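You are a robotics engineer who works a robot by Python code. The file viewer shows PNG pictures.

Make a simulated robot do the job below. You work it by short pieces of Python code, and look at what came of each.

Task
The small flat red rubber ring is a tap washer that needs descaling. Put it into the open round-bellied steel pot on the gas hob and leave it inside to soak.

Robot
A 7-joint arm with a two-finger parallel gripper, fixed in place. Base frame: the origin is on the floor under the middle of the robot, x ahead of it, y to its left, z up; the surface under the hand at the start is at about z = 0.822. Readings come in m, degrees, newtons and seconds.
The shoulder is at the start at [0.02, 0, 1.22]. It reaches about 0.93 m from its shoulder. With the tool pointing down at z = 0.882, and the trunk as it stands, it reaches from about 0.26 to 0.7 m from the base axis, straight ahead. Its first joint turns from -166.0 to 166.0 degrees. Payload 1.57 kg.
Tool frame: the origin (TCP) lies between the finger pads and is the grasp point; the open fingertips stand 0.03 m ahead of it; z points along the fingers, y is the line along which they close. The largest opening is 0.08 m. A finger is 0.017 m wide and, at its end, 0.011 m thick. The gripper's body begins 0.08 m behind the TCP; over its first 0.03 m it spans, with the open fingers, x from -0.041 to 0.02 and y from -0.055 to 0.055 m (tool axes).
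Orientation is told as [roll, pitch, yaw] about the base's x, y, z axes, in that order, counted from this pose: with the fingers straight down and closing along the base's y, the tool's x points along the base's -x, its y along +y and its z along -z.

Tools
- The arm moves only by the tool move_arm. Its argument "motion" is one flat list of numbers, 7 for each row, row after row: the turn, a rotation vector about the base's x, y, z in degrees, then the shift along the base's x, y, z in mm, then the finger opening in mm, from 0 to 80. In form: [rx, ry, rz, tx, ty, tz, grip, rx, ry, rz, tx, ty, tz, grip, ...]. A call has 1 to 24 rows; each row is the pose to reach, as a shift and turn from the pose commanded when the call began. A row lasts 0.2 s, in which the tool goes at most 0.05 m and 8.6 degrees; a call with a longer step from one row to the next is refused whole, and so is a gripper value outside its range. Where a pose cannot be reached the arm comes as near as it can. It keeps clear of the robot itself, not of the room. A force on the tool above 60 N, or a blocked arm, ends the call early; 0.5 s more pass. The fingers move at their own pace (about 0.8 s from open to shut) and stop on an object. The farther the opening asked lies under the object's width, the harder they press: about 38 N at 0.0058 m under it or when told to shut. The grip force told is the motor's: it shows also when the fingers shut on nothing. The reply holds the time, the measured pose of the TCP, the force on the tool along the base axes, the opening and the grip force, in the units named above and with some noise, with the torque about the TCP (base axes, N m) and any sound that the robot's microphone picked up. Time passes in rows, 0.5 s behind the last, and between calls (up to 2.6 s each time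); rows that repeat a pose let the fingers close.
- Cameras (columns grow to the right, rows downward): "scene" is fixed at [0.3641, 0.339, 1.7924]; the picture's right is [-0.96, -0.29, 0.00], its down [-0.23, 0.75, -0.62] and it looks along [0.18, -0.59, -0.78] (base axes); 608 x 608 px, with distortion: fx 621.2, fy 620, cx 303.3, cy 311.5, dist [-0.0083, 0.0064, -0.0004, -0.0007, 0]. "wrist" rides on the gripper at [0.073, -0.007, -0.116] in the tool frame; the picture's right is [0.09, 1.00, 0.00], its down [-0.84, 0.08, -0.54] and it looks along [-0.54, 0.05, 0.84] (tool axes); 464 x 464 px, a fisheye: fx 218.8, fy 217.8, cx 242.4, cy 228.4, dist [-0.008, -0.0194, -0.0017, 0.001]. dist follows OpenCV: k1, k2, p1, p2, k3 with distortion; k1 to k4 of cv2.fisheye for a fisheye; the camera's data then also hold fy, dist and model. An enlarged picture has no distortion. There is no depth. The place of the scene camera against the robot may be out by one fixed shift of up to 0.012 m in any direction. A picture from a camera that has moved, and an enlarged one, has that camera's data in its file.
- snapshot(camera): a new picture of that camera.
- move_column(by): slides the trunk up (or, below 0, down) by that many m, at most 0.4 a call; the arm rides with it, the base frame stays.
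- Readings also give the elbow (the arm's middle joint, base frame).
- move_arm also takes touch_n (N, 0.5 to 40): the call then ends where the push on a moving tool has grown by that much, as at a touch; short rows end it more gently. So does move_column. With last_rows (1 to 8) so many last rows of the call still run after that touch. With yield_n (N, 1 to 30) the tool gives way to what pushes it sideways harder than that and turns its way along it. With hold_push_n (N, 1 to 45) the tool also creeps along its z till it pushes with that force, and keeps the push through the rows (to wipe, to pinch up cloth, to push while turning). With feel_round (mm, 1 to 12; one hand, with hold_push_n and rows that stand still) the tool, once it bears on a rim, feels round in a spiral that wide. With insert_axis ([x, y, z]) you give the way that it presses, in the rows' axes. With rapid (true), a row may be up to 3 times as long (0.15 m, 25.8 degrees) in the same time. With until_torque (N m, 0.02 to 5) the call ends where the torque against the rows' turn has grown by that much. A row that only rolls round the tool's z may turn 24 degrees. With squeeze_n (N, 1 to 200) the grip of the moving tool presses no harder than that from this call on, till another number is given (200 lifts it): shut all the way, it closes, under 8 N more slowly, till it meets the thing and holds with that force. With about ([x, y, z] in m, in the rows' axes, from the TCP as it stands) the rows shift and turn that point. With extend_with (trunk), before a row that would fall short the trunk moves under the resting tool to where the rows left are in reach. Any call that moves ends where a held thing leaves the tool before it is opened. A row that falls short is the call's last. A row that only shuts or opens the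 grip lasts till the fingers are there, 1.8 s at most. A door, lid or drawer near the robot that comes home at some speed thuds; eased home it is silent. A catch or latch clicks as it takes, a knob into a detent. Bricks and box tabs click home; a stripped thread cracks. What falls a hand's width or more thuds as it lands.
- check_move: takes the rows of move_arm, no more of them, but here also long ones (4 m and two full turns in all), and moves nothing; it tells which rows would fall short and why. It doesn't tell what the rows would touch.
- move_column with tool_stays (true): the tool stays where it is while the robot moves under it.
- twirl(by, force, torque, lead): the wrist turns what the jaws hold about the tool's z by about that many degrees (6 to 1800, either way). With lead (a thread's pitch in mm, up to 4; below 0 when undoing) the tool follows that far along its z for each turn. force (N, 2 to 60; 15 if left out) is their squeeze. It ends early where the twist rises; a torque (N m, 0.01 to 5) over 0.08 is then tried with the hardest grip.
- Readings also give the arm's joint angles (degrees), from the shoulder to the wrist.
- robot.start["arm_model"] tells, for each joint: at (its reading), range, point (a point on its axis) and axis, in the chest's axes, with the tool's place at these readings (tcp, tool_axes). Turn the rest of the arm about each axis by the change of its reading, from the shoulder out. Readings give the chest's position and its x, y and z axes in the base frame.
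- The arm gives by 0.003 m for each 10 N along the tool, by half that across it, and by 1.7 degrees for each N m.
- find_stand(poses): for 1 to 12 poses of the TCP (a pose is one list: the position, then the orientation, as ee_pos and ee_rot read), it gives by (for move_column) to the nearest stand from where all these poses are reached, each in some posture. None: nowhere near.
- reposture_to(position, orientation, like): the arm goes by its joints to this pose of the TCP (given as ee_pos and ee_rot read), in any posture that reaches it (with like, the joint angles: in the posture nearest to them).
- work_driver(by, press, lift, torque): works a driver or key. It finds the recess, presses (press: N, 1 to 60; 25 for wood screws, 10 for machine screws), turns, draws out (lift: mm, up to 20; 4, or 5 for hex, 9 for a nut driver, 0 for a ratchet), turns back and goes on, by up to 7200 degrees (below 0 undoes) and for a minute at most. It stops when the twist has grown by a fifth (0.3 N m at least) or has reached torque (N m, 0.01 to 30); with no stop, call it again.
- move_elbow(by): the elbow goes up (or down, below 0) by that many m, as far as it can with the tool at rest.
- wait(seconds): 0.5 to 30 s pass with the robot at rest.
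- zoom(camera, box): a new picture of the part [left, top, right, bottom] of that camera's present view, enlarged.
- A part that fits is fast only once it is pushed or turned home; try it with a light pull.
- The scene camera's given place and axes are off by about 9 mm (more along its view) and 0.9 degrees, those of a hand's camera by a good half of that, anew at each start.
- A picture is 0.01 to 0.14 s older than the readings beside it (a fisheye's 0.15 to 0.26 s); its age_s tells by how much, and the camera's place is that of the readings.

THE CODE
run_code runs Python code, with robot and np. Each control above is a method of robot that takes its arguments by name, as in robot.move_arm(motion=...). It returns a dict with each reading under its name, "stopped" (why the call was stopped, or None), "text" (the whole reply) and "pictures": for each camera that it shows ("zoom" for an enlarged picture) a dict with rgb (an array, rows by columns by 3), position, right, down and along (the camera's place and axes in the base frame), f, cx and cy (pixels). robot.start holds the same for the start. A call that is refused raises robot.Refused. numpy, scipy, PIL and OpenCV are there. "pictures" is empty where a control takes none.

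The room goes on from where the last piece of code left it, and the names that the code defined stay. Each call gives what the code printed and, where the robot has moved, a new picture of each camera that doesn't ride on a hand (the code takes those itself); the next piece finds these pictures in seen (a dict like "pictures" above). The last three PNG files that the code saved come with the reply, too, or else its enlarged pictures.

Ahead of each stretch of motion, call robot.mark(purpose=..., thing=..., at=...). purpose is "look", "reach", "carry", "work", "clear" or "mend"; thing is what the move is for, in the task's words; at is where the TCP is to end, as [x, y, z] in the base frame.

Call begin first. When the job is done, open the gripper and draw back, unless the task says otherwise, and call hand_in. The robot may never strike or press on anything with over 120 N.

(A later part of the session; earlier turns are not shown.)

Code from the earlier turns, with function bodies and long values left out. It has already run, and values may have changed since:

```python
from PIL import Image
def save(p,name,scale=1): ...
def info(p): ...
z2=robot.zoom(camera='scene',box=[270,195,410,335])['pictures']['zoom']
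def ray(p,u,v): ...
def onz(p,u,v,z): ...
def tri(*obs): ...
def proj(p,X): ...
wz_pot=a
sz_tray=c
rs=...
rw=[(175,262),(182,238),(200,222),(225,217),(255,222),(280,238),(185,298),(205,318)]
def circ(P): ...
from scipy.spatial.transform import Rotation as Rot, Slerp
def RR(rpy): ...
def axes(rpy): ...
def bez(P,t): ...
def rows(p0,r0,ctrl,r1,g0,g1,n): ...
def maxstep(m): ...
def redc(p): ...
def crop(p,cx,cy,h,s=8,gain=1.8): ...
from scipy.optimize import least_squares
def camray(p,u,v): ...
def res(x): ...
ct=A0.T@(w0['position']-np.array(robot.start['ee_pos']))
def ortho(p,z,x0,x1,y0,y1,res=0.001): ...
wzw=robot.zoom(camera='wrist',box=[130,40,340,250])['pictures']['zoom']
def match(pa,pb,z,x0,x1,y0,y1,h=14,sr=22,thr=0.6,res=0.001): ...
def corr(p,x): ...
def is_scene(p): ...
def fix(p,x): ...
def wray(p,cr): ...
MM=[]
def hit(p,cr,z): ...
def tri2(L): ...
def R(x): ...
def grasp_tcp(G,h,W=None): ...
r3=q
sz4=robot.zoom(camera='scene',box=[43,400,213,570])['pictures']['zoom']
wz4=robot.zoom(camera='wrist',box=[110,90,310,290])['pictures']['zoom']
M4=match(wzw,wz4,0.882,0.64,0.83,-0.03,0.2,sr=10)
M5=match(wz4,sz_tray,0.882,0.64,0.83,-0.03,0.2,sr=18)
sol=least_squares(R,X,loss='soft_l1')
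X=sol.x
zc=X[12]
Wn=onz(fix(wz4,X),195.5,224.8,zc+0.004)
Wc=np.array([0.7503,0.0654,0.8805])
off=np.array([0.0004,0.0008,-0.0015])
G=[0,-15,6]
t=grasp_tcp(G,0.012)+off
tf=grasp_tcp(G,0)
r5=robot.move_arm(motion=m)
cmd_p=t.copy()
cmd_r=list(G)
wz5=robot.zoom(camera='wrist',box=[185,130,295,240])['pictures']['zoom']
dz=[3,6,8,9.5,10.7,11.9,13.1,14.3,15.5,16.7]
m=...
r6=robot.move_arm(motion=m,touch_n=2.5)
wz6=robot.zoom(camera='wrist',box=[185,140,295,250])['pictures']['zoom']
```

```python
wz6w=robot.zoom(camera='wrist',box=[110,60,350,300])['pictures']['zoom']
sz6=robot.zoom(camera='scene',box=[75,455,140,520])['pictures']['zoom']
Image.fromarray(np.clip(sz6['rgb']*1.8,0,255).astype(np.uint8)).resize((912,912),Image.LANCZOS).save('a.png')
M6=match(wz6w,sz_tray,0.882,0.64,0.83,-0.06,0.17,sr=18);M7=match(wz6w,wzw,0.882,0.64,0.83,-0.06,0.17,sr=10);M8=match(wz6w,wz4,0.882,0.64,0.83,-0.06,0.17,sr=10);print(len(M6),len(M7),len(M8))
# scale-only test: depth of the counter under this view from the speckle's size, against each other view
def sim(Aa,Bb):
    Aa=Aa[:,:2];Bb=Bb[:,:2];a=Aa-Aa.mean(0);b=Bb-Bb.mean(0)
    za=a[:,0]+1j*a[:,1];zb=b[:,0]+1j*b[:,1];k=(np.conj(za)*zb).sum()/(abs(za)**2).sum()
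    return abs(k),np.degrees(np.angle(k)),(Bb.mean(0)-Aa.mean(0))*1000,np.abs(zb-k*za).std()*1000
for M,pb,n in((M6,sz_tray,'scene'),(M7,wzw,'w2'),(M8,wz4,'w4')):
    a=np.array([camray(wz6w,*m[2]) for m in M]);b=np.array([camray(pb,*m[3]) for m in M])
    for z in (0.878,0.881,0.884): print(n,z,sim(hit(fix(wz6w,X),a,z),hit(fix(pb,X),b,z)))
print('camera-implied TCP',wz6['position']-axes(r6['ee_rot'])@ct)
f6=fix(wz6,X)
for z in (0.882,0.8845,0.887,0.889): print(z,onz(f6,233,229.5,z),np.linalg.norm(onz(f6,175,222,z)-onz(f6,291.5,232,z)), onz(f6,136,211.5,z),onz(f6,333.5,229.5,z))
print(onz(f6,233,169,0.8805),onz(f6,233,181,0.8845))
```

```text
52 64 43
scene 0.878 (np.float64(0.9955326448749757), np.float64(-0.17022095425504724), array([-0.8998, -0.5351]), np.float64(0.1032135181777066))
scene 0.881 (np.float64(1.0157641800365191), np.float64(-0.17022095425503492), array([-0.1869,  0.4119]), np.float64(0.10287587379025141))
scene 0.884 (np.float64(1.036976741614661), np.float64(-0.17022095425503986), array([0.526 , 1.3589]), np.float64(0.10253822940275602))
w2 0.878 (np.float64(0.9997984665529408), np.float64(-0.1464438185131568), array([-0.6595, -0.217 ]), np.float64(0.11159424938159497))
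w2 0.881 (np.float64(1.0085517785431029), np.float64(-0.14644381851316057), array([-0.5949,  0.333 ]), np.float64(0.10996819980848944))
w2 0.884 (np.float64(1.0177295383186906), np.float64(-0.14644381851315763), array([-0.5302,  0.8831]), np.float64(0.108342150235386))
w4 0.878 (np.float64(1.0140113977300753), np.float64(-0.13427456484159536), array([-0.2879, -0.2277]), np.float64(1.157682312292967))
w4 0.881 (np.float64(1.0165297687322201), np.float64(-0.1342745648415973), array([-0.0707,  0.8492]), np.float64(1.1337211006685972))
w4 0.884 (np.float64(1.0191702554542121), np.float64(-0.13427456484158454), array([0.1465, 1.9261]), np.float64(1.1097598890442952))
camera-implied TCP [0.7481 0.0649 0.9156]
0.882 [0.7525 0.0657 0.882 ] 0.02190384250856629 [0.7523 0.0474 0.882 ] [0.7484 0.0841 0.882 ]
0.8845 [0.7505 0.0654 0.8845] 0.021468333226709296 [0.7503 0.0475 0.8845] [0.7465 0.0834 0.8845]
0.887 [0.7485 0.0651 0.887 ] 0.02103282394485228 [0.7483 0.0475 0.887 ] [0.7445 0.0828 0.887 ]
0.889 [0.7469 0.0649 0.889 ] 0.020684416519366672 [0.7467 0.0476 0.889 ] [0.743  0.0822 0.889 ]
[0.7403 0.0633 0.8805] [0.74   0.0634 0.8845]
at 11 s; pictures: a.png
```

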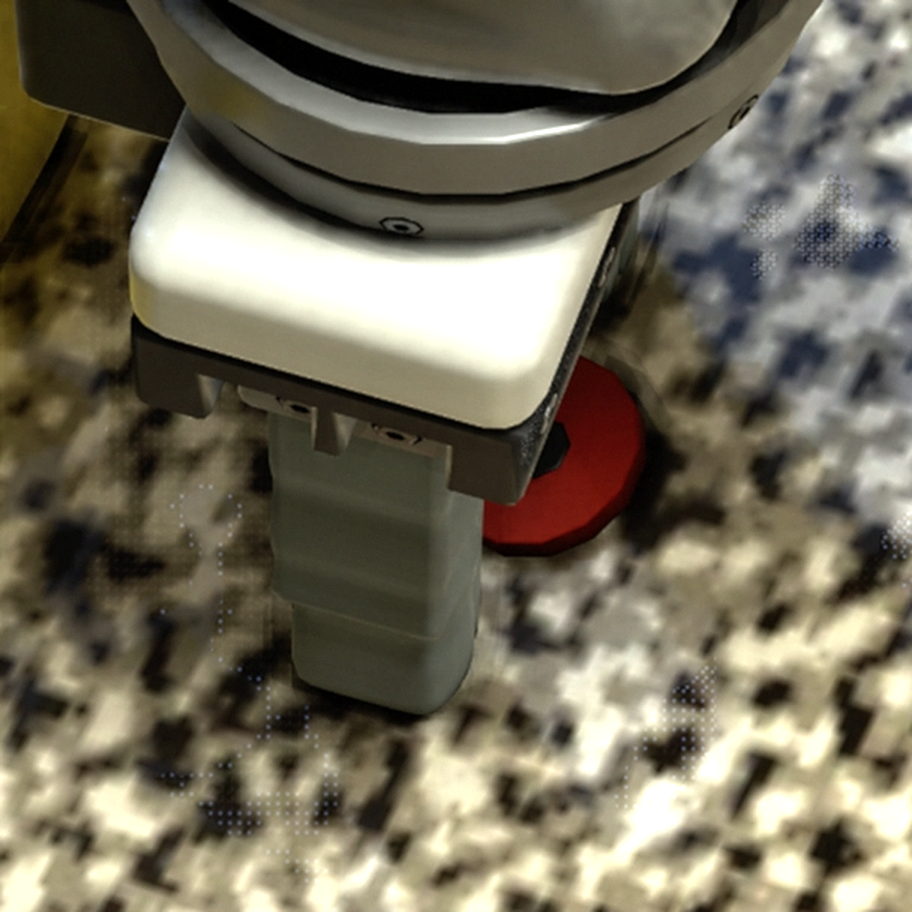

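```python
m=[]
for d in [1,2,3,4,5,6,7,8,9]: m+=[0,0,0,0,0,-d,36]
r7=robot.move_arm(motion=m,touch_n=5);print(r7['text'])
wz7=robot.zoom(camera='wrist',box=[185,140,295,250])['pictures']['zoom']
Image.fromarray(np.clip(wz7['rgb']*1.8,0,255).astype(np.uint8)).resize((928,928),Image.LANCZOS).save('a.png')
print('camera-implied TCP',wz7['position']-axes(r7['ee_rot'])@ct)
```

```text
time_s: 12.6
ee_pos: [0.7471, 0.0644, 0.9159]
ee_rot: [0.0, -14.9, 6.3]
wrist_force: [0.0, -0.8, 0.5]
moment: [0.0, -0.01, 0.0]
finger_gap: 0.0363
grasp_force: 0.1
joint angles: [-3.9, 66.9, 3.0, 45.7, -2.9, 52.5, 0.0]
elbow: [0.363, 0.0237, 1.231]
joints allow a turn about the tool's z of: [190.0, -190.0]
trunk travel left (down, up): [-0.302, 0.178]
chest position: [-0.0001, -0.0015, 1.1219]
chest axes: [[1.0, 0.0, 0.0001], [0.0, 1.0, 0.0], [-0.0001, 0.0, 1.0]]
stopped in row 5: the force on the tool changed by as much as was asked; the commanded pose now lies on the row's line, as far along as the tool got
camera-implied TCP [0.7479 0.0651 0.9157]
at 13 s; pictures: scene, a.png
```

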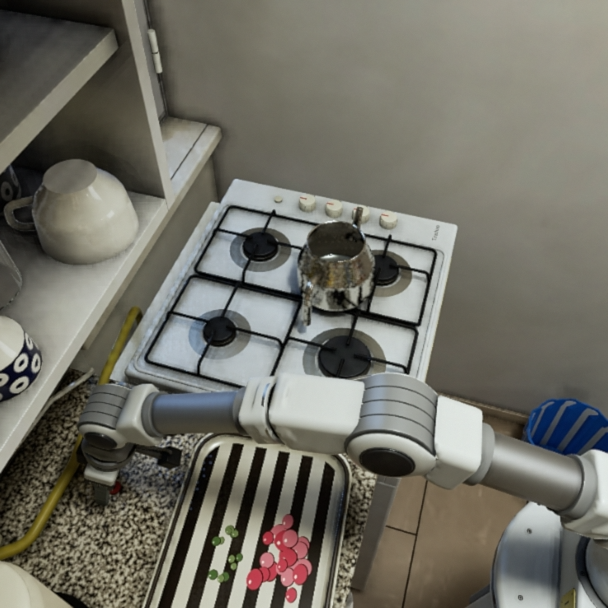

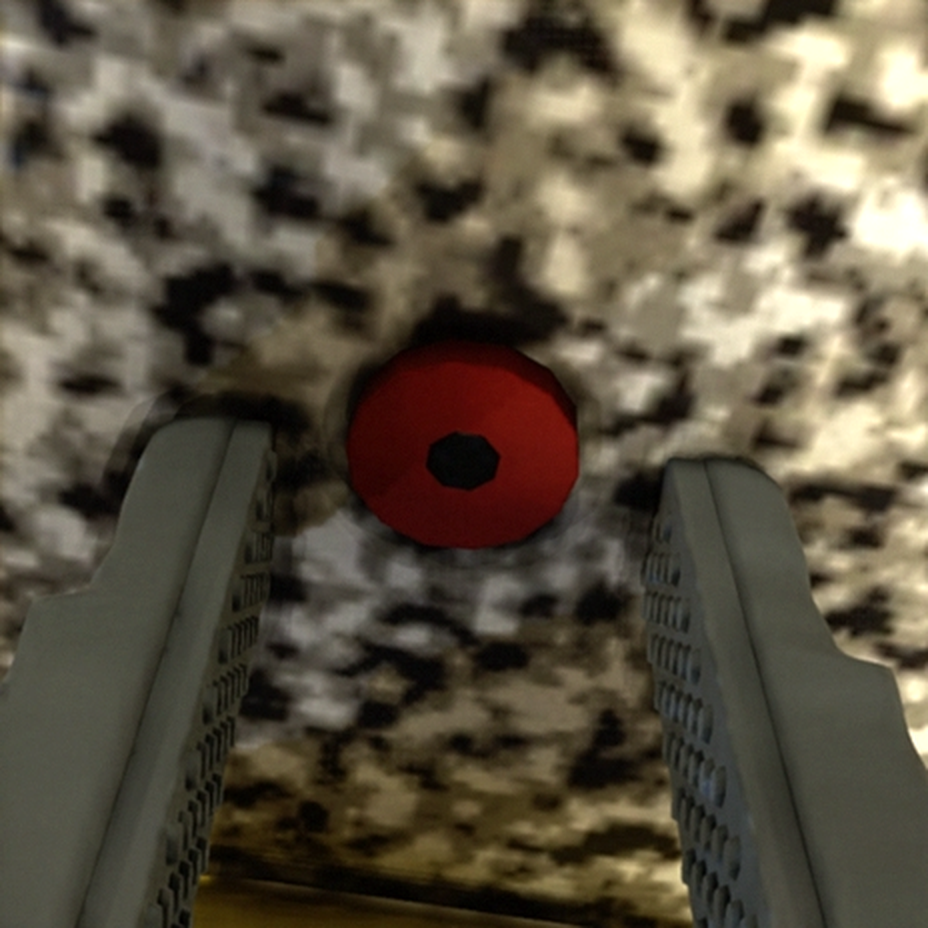

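```python
robot.mark(purpose='reach',thing='red rubber tap washer',at=[0.743,0.0636,0.916])
m=[0,0,0,-3,-0.6,0.5,36, 0,0,0,-4.3,-0.9,0.2,36, 0,0,0,-4.3,-0.9,0.2,0, 0,0,0,-4.3,-0.9,0.2,0]
r8=robot.move_arm(motion=m,squeeze_n=15);print(r8['text'])
wz8=robot.zoom(camera='wrist',box=[185,140,295,250])['pictures']['zoom']
Image.fromarray(np.clip(wz8['rgb']*1.8,0,255).astype(np.uint8)).resize((928,928),Image.LANCZOS).save('a.png')
```

```text
time_s: 14.7
ee_pos: [0.7426, 0.0639, 0.9163]
ee_rot: [0.0, -14.9, 6.3]
wrist_force: [-0.4, -0.6, -0.2]
mean force: [-0.01, -0.19, 0.09]
moment: [-0.04, -0.03, -0.01]
finger_gap: 0.0209
grasp_force: 12.9
joint angles: [-3.7, 65.7, 3.0, 48.1, -2.9, 51.3, 0.0]
elbow: [0.3618, 0.0261, 1.237]
joints allow a turn about the tool's z of: [190.0, -190.0]
trunk travel left (down, up): [-0.302, 0.178]
chest position: [-0.0001, -0.0015, 1.1219]
chest axes: [[1.0, 0.0, 0.0], [0.0, 1.0, 0.0], [0.0, 0.0, 1.0]]
at 15 s; pictures: scene, a.png
```

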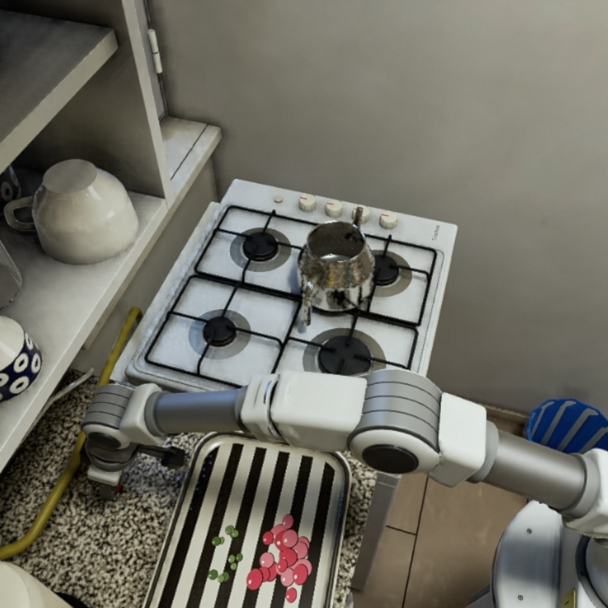

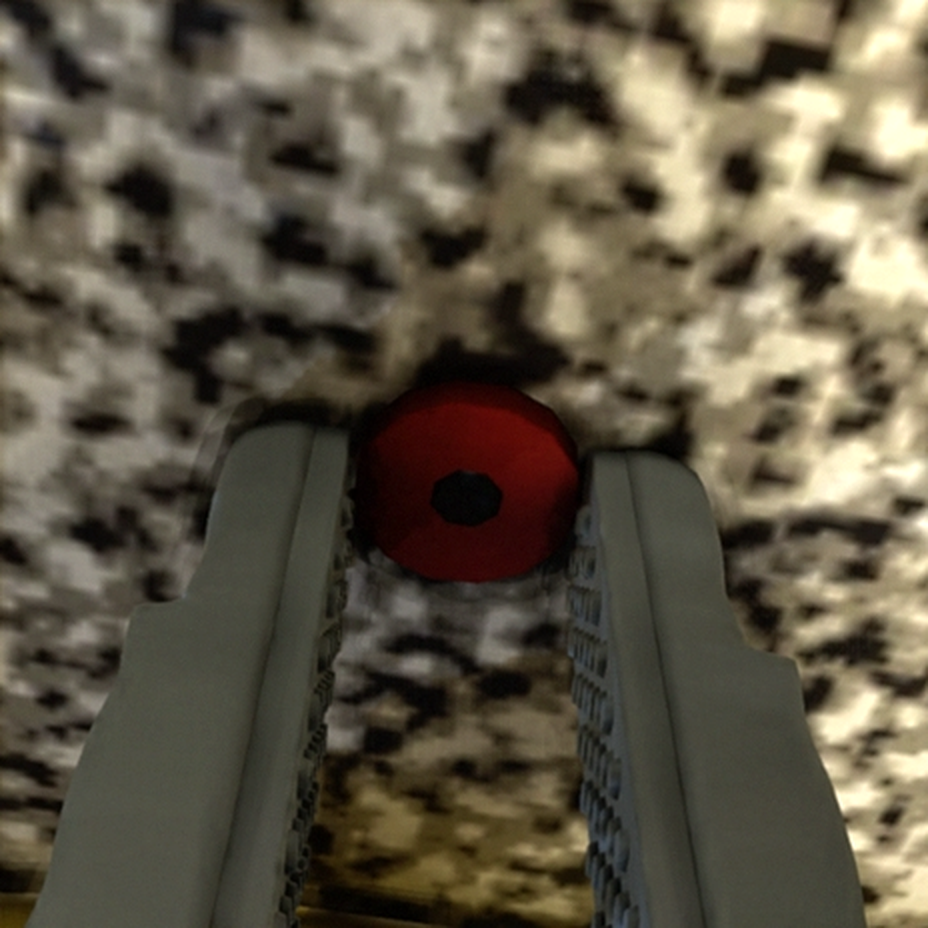

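```python
for z in (0.995,1.0,1.005,1.01):
    print(z,circ(np.array([onz(fix(z2,X),*q,z) for q in rs])),circ(np.array([onz(fix(wz_pot,X),*q,z) for q in rw])))
cmd_p=np.array([0.7428,0.0638,0.9161]);cmd_r=[0,-15,6]
H=np.array([0.533,-0.426,1.07]);GH=[0,0,-25]
m=rows(cmd_p,cmd_r,[[0.728,0.062,1.05],[0.60,-0.20,1.115],H],GH,0,0,21);print(maxstep(m))
for row in np.array(m).reshape(-1,7)[::2]:
    p=cmd_p+row[3:6]/1000;A=Rot.from_rotvec(row[:3],degrees=True).as_matrix()@axes(cmd_r);print(p,p-A[:,2]*0.225)
c=robot.check_move(motion=m);print(c['text'])
if 'every row' in c['text'] and maxstep(m)[0]<50:
    robot.mark(purpose='carry',thing='red rubber tap washer',at=[0.533,-0.426,0.94])
    r9=robot.move_arm(motion=m);print(r9['text']);cmd_p=H.copy();cmd_r=list(GH)
    wz9=robot.zoom(camera='wrist',box=[140,90,340,290])['pictures']['zoom'];save(wz9,'a.png',2)
    sz9=robot.zoom(camera='scene',box=[270,170,430,330])['pictures']['zoom'];save(sz9,'b.png',1.5)
```

```text
0.995 (array([ 0.5381, -0.4337]), np.float64(0.0526), np.float64(0.0006)) (array([ 0.5401, -0.4275]), np.float64(0.0537), np.float64(0.0006))
1.0 (array([ 0.537 , -0.4289]), np.float64(0.0523), np.float64(0.0006)) (array([ 0.5374, -0.4253]), np.float64(0.0531), np.float64(0.0006))
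1.005 (array([ 0.5359, -0.424 ]), np.float64(0.0519), np.float64(0.0006)) (array([ 0.5347, -0.4231]), np.float64(0.0525), np.float64(0.0006))
1.01 (array([ 0.5348, -0.4192]), np.float64(0.0516), np.float64(0.0006)) (array([ 0.5319, -0.4209]), np.float64(0.0519), np.float64(0.0005))
(np.float64(42.55084649605672), np.float64(2.166625822068436))
[0.7417 0.0633 0.9244] [0.6849 0.0577 1.1421]
[0.7366 0.0577 0.9491] [0.6833 0.0534 1.1677]
[0.7254 0.0402 0.9803] [0.6771 0.0375 1.2   ]
[0.7066 0.0056 1.0129] [0.6645 0.0045 1.2339]
[ 0.6805 -0.0472  1.0423] [ 0.6454 -0.047   1.2646]
[ 0.6494 -0.1151  1.065 ] [ 0.6216 -0.114   1.2883]
[ 0.6168 -0.1918  1.079 ] [ 0.5964 -0.1903  1.3031]
[ 0.5865 -0.2687  1.0841] [ 0.5729 -0.2673  1.3087]
[ 0.5615 -0.3378  1.082 ] [ 0.5539 -0.3368  1.3069]
[ 0.5435 -0.3919  1.0759] [ 0.5405 -0.3915  1.3009]
[ 0.533 -0.426  1.07 ] [ 0.533 -0.426  1.295]
every row is in reach
time_s: 19.4
ee_pos: [0.5318, -0.4258, 1.0697]
ee_rot: [-0.1, 0.1, -25.1]
wrist_force: [-0.9, 0.6, -0.1]
moment: [0.0, -0.04, 0.01]
finger_gap: 0.0209
grasp_force: 12.9
joint angles: [38.3, 58.9, -4.7, 34.3, 4.0, 87.0, -15.9]
elbow: [0.2736, -0.2053, 1.278]
joints allow a turn about the tool's z of: [200.0, -160.0]
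trunk travel left (down, up): [-0.302, 0.178]
chest position: [-0.0002, -0.0014, 1.122]
chest axes: [[1.0, 0.0, 0.0001], [0.0, 1.0, -0.0001], [-0.0001, 0.0001, 1.0]]
at 19 s; pictures: scene, a.png, b.png
```

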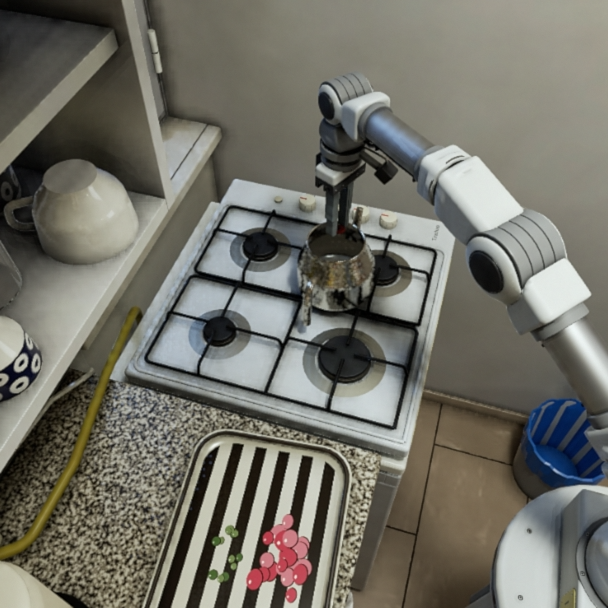

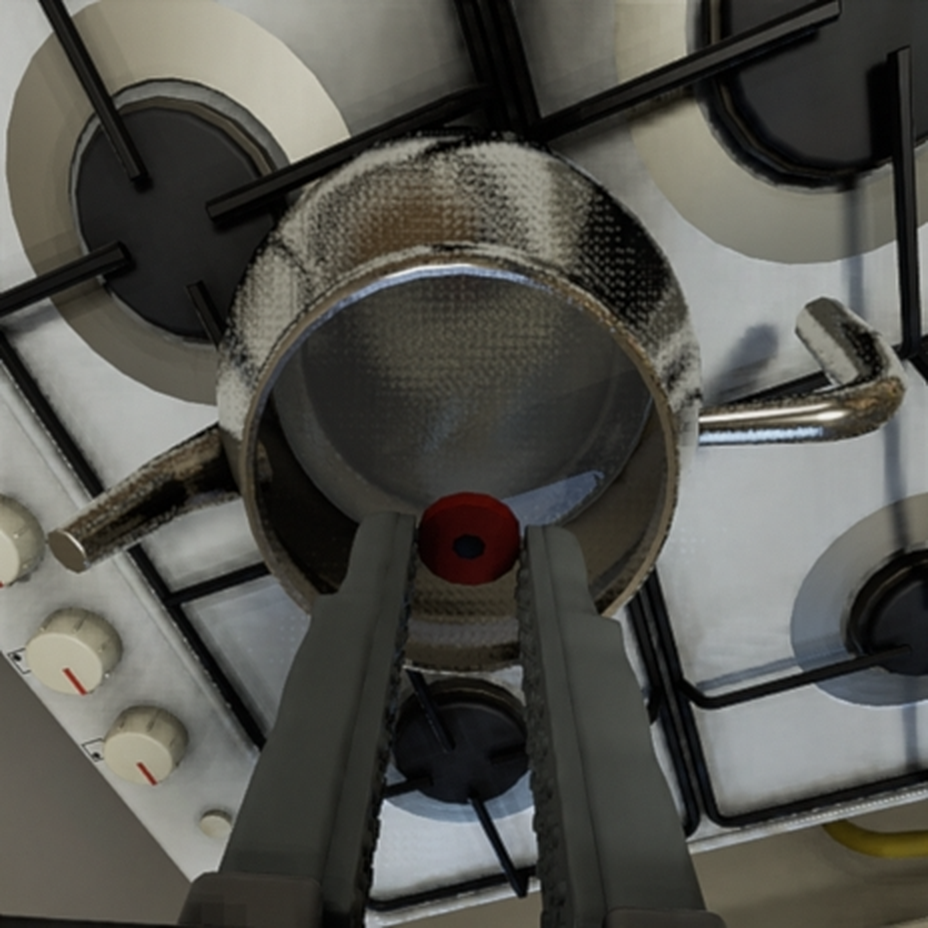

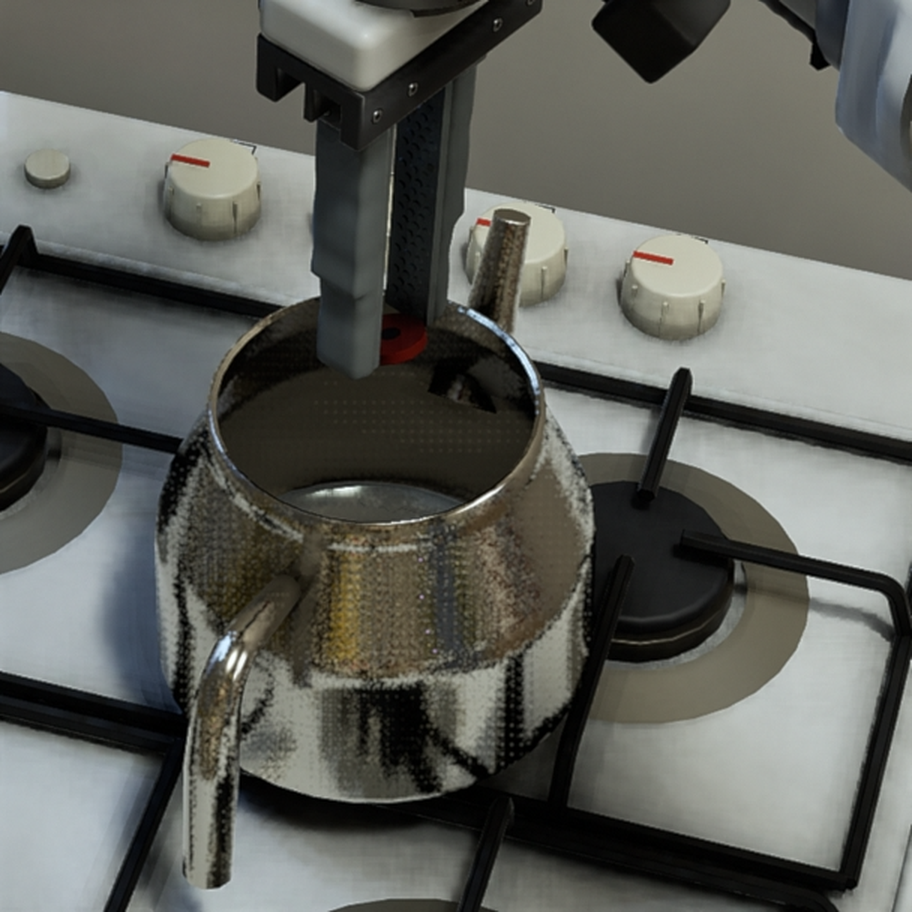

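```python
r9p=np.array([(245,480),(262,390),(310,312),(380,270),(460,257),(545,275),(620,328),(665,405),(675,490),(655,560),(610,612),(500,665),(420,665),(305,605),(265,550)])/2
s9p=np.array([(212,415),(225,358),(275,315),(480,315),(525,358),(541,415),(520,472),(460,512),(385,524),(300,514),(240,475)])/1.5
for z in (0.995,1.0,1.005,1.01):
    print(z,circ(np.array([onz(fix(wz9,X),*q,z) for q in r9p])),circ(np.array([onz(fix(sz9,X),*q,z) for q in s9p])))
print('spout',tri((fix(wz9,X),33,275),(fix(sz9,X),511/1.5,216/1.5)))
print('grate tip',tri((fix(wz9,X),104.5,104),(fix(sz9,X),624/1.5,560/1.5)))
print('washer',tri((fix(wz9,X),234.5,273),(fix(sz9,X),390/1.5,333/1.5)))
fl=np.array([(303,380),(312,430),(345,475),(395,502),(560,478),(600,430),(615,370)])/2
for z in (0.875,0.885,0.895,0.905): print(z,circ(np.array([onz(fix(wz9,X),*q,z) for q in fl])))
# lowest edge of the gripper body, seen from the scene camera, on its vertical
for uv in [(358,152),(260,95)]:
    print([onz(fix(sz9,X),uv[0]/1.5,uv[1]/1.5,z)-np.array(r9['ee_pos']) for z in (1.14,1.15)])
```

```text
0.995 (array([ 0.5372, -0.4295]), np.float64(0.0541), np.float64(0.0004)) (array([ 0.538 , -0.4338]), np.float64(0.0524), np.float64(0.0007))
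1.0 (array([ 0.5354, -0.4287]), np.float64(0.0527), np.float64(0.0004)) (array([ 0.5369, -0.429 ]), np.float64(0.052), np.float64(0.0007))
1.005 (array([ 0.5335, -0.4279]), np.float64(0.0513), np.float64(0.0004)) (array([ 0.5358, -0.4241]), np.float64(0.0517), np.float64(0.0007))
1.01 (array([ 0.5317, -0.4271]), np.float64(0.0498), np.float64(0.0004)) (array([ 0.5347, -0.4193]), np.float64(0.0514), np.float64(0.0007))
spout (array([ 0.5194, -0.54  ,  0.9867]), [0.0005, 0.0005])
grate tip (array([ 0.4579, -0.4889,  0.8896]), [0.002, 0.002])
washer (array([ 0.5334, -0.4254,  1.0357]), [0.0001, 0.0001])
0.875 (array([ 0.5339, -0.4328]), np.float64(0.0604), np.float64(0.0012))
0.885 (array([ 0.5318, -0.4317]), np.float64(0.0585), np.float64(0.0011))
0.895 (array([ 0.5297, -0.4306]), np.float64(0.0565), np.float64(0.0011))
0.905 (array([ 0.5275, -0.4296]), np.float64(0.0546), np.float64(0.001))
[array([0.005 , 0.0394, 0.0703]), array([0.0024, 0.0505, 0.0803])]
[array([0.0376, 0.0245, 0.0703]), array([0.0344, 0.0358, 0.0803])]
at 19 s; pictures: none, as the robot has not moved
```

```python
T1=np.array([0.536,-0.428,0.953])
robot.mark(purpose='carry',thing='red rubber tap washer',at=[0.536,-0.428,0.932])
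m=rows(cmd_p,cmd_r,[T1+[0,0,0.05],T1],GH,0,0,6);print(maxstep(m))
ra=robot.move_arm(motion=m);print(ra['text']);cmd_p=T1.copy()
if ra['stopped'] is None:
    m=[]
    for d in [4,8,12,15,18,20,21]: m+=[0,0,0,0,0,-d,0]
    rb=robot.move_arm(motion=m,touch_n=3);print(rb['text'])
wza=robot.zoom(camera='wrist',box=[140,90,340,290])['pictures']['zoom'];save(wza,'a.png',2)
sza=robot.zoom(camera='scene',box=[270,170,430,330])['pictures']['zoom'];save(sza,'b.png',1.5)
```

```text
(np.float64(25.93487864072746), np.float64(0.0))
time_s: 20.9
ee_pos: [0.5343, -0.4265, 0.9528]
ee_rot: [0.0, 0.0, -25.0]
wrist_force: [0.3, -0.3, -0.3]
moment: [-0.01, -0.01, -0.03]
finger_gap: 0.0209
grasp_force: 12.8
joint angles: [37.9, 62.9, -4.5, 46.0, 4.2, 71.3, -16.2]
elbow: [0.2839, -0.2104, 1.2529]
joints allow a turn about the tool's z of: [200.0, -170.0]
trunk travel left (down, up): [-0.302, 0.178]
chest position: [-0.0001, -0.0015, 1.122]
chest axes: [[1.0, 0.0, 0.0], [0.0, 1.0, 0.0], [0.0, 0.0, 1.0]]
time_s: 22.7
ee_pos: [0.5349, -0.4264, 0.9319]
ee_rot: [-0.1, 0.0, -25.0]
wrist_force: [0.2, -0.1, -0.7]
moment: [0.02, -0.01, -0.01]
finger_gap: 0.0209
grasp_force: 13.1
joint angles: [37.9, 64.6, -4.4, 46.3, 4.2, 69.3, -16.3]
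elbow: [0.2869, -0.2119, 1.2445]
joints allow a turn about the tool's z of: [200.0, -170.0]
trunk travel left (down, up): [-0.302, 0.178]
chest position: [-0.0001, -0.0015, 1.122]
chest axes: [[1.0, 0.0, 0.0], [0.0, 1.0, 0.0], [0.0, 0.0, 1.0]]
at 23 s; pictures: scene, a.png, b.png
```

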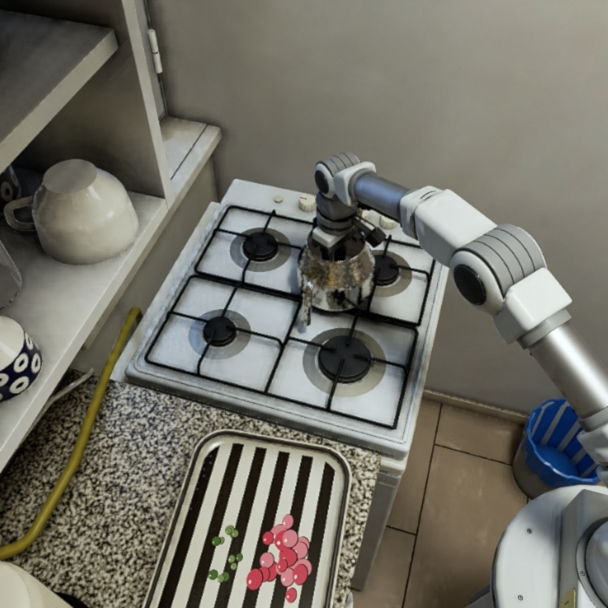

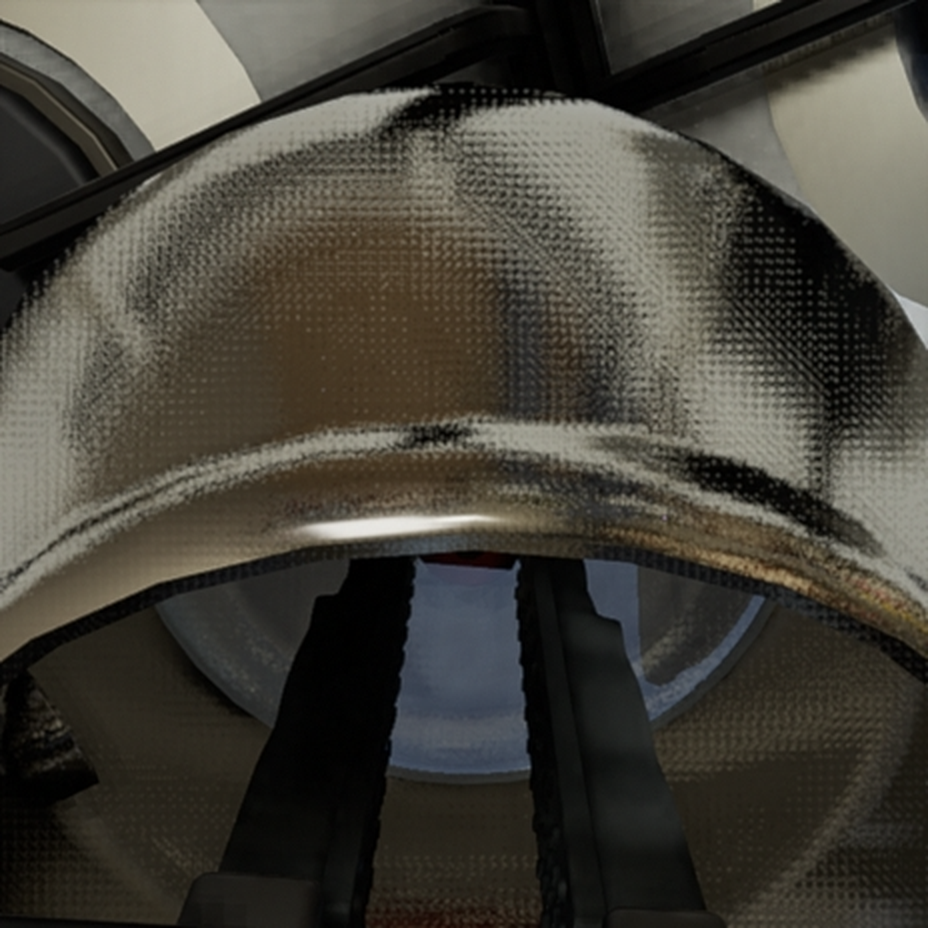

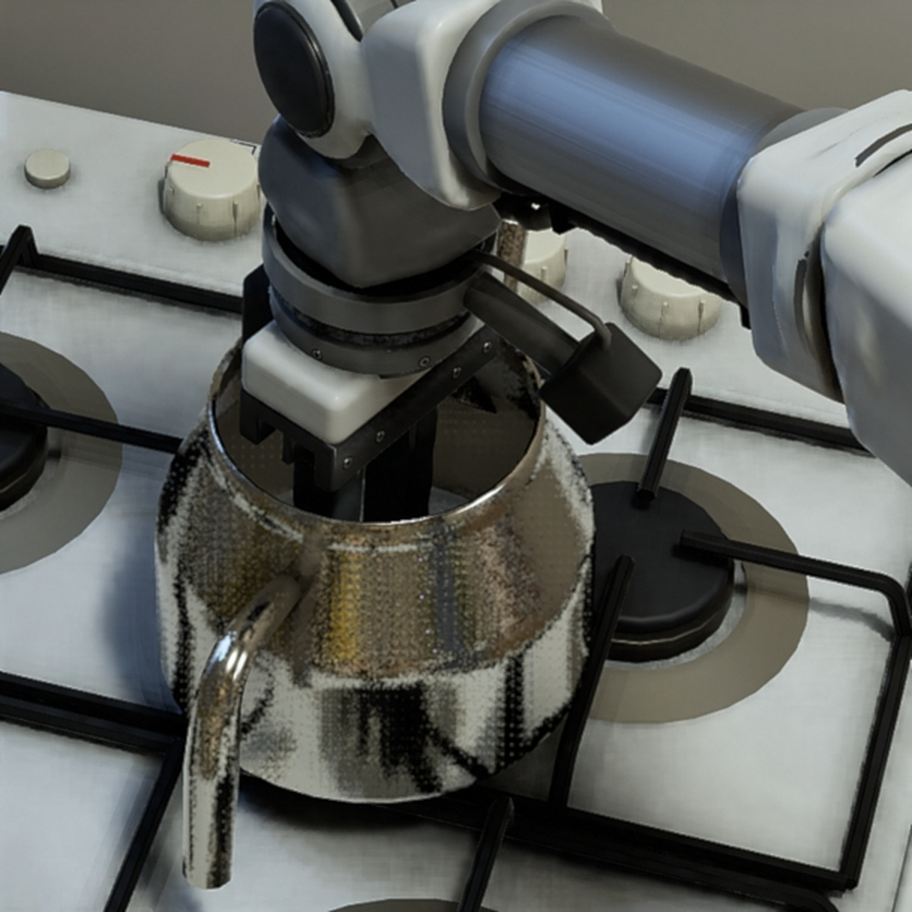

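```python
cmd_p=np.array([0.536,-0.428,0.932]);E=np.array([0.511,-0.408,1.135])
m=[0,0,0,0,0,0,34]
for dx,dz,g in [(0,10,34),(0,32,34),(0,62,34),(0,94,34),(0.1,126,34),(0.35,155,50),(0.65,180,65),(0.9,196,80),(1,203,80)]:
    m+=[0,0,0,-25*dx,20*dx,dz,g]
c=robot.check_move(motion=m);print(c['text'])
if 'every row' in c['text']:
    robot.mark(purpose='clear',thing='red rubber tap washer',at=[float(x) for x in E])
    rc=robot.move_arm(motion=m);print(rc['text'])
    wzc=robot.zoom(camera='wrist',box=[170,100,310,240])['pictures']['zoom'];save(wzc,'a.png',2)
    szc=robot.zoom(camera='scene',box=[270,170,430,330])['pictures']['zoom'];save(szc,'b.png',1.5)
```

```text
every row is in reach
time_s: 25.4
ee_pos: [0.5119, -0.4088, 1.1333]
ee_rot: [0.1, 0.0, -25.0]
wrist_force: [0.6, 0.8, 0.1]
moment: [-0.01, 0.0, 0.02]
finger_gap: 0.0798
grasp_force: 0.1
joint angles: [38.1, 50.1, -4.7, 40.3, 3.8, 89.7, -16.1]
elbow: [0.2527, -0.1892, 1.3258]
joints allow a turn about the tool's z of: [200.0, -160.0]
trunk travel left (down, up): [-0.302, 0.178]
chest position: [-0.0002, -0.0015, 1.1219]
chest axes: [[1.0, 0.0, 0.0001], [0.0, 1.0, -0.0001], [-0.0001, 0.0001, 1.0]]
at 25 s; pictures: scene, a.png, b.png
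```

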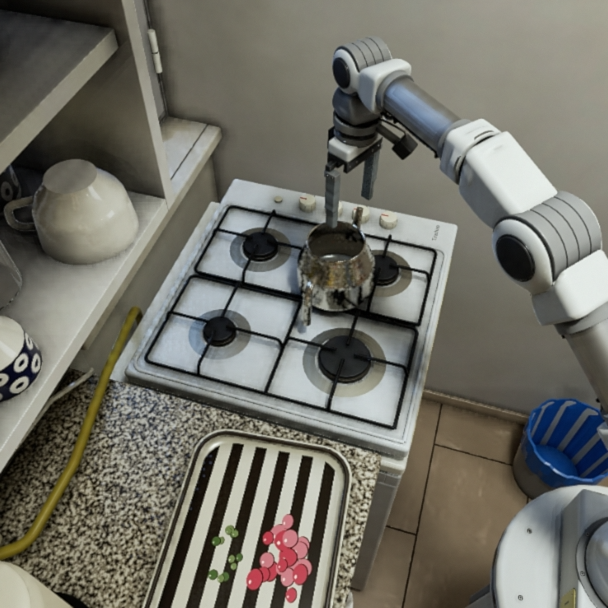

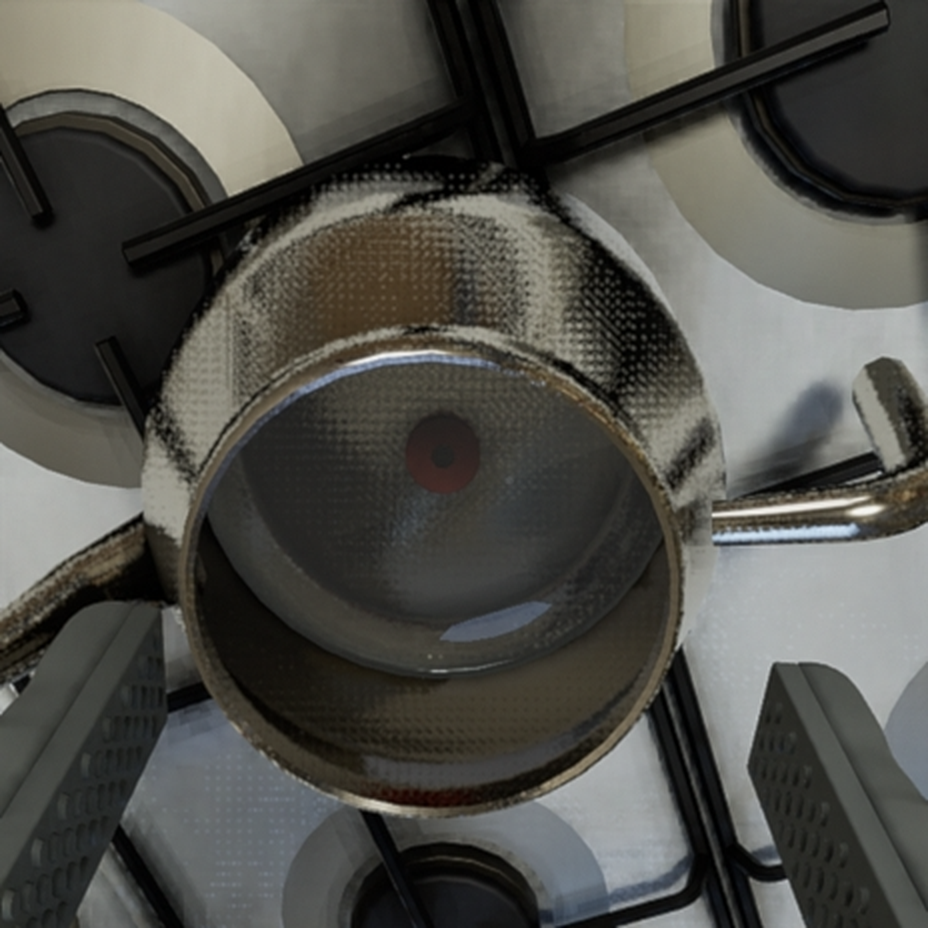

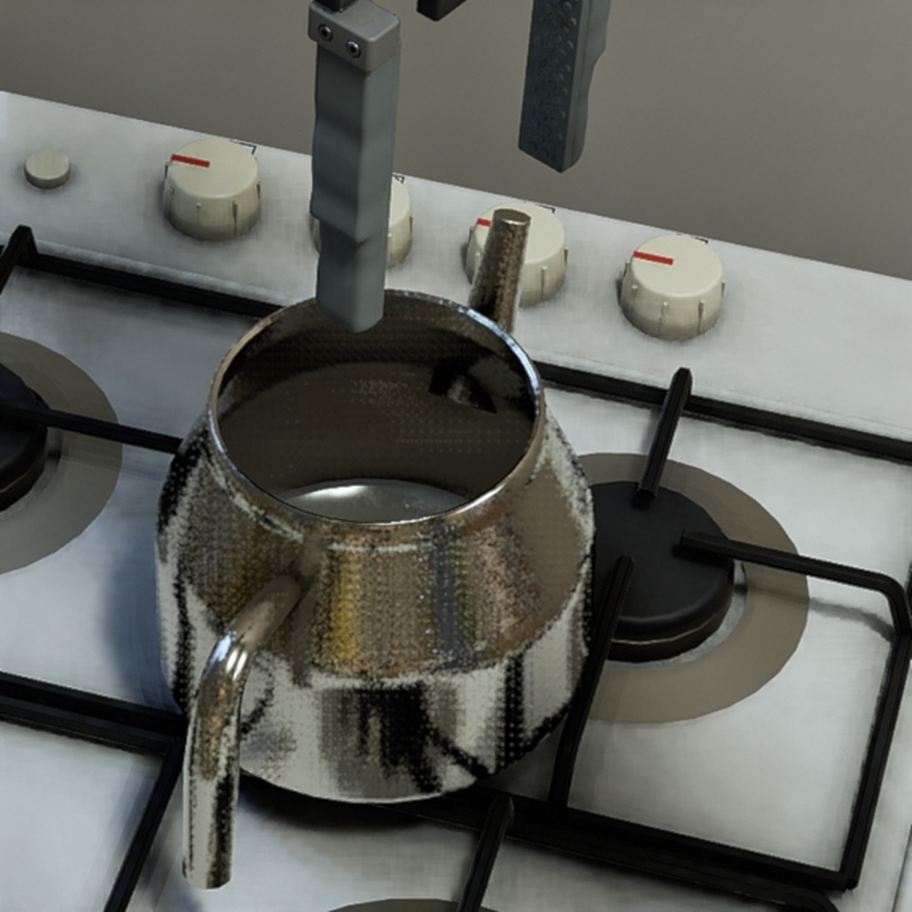

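Request:
hand_in()

```text
Handed in.
```

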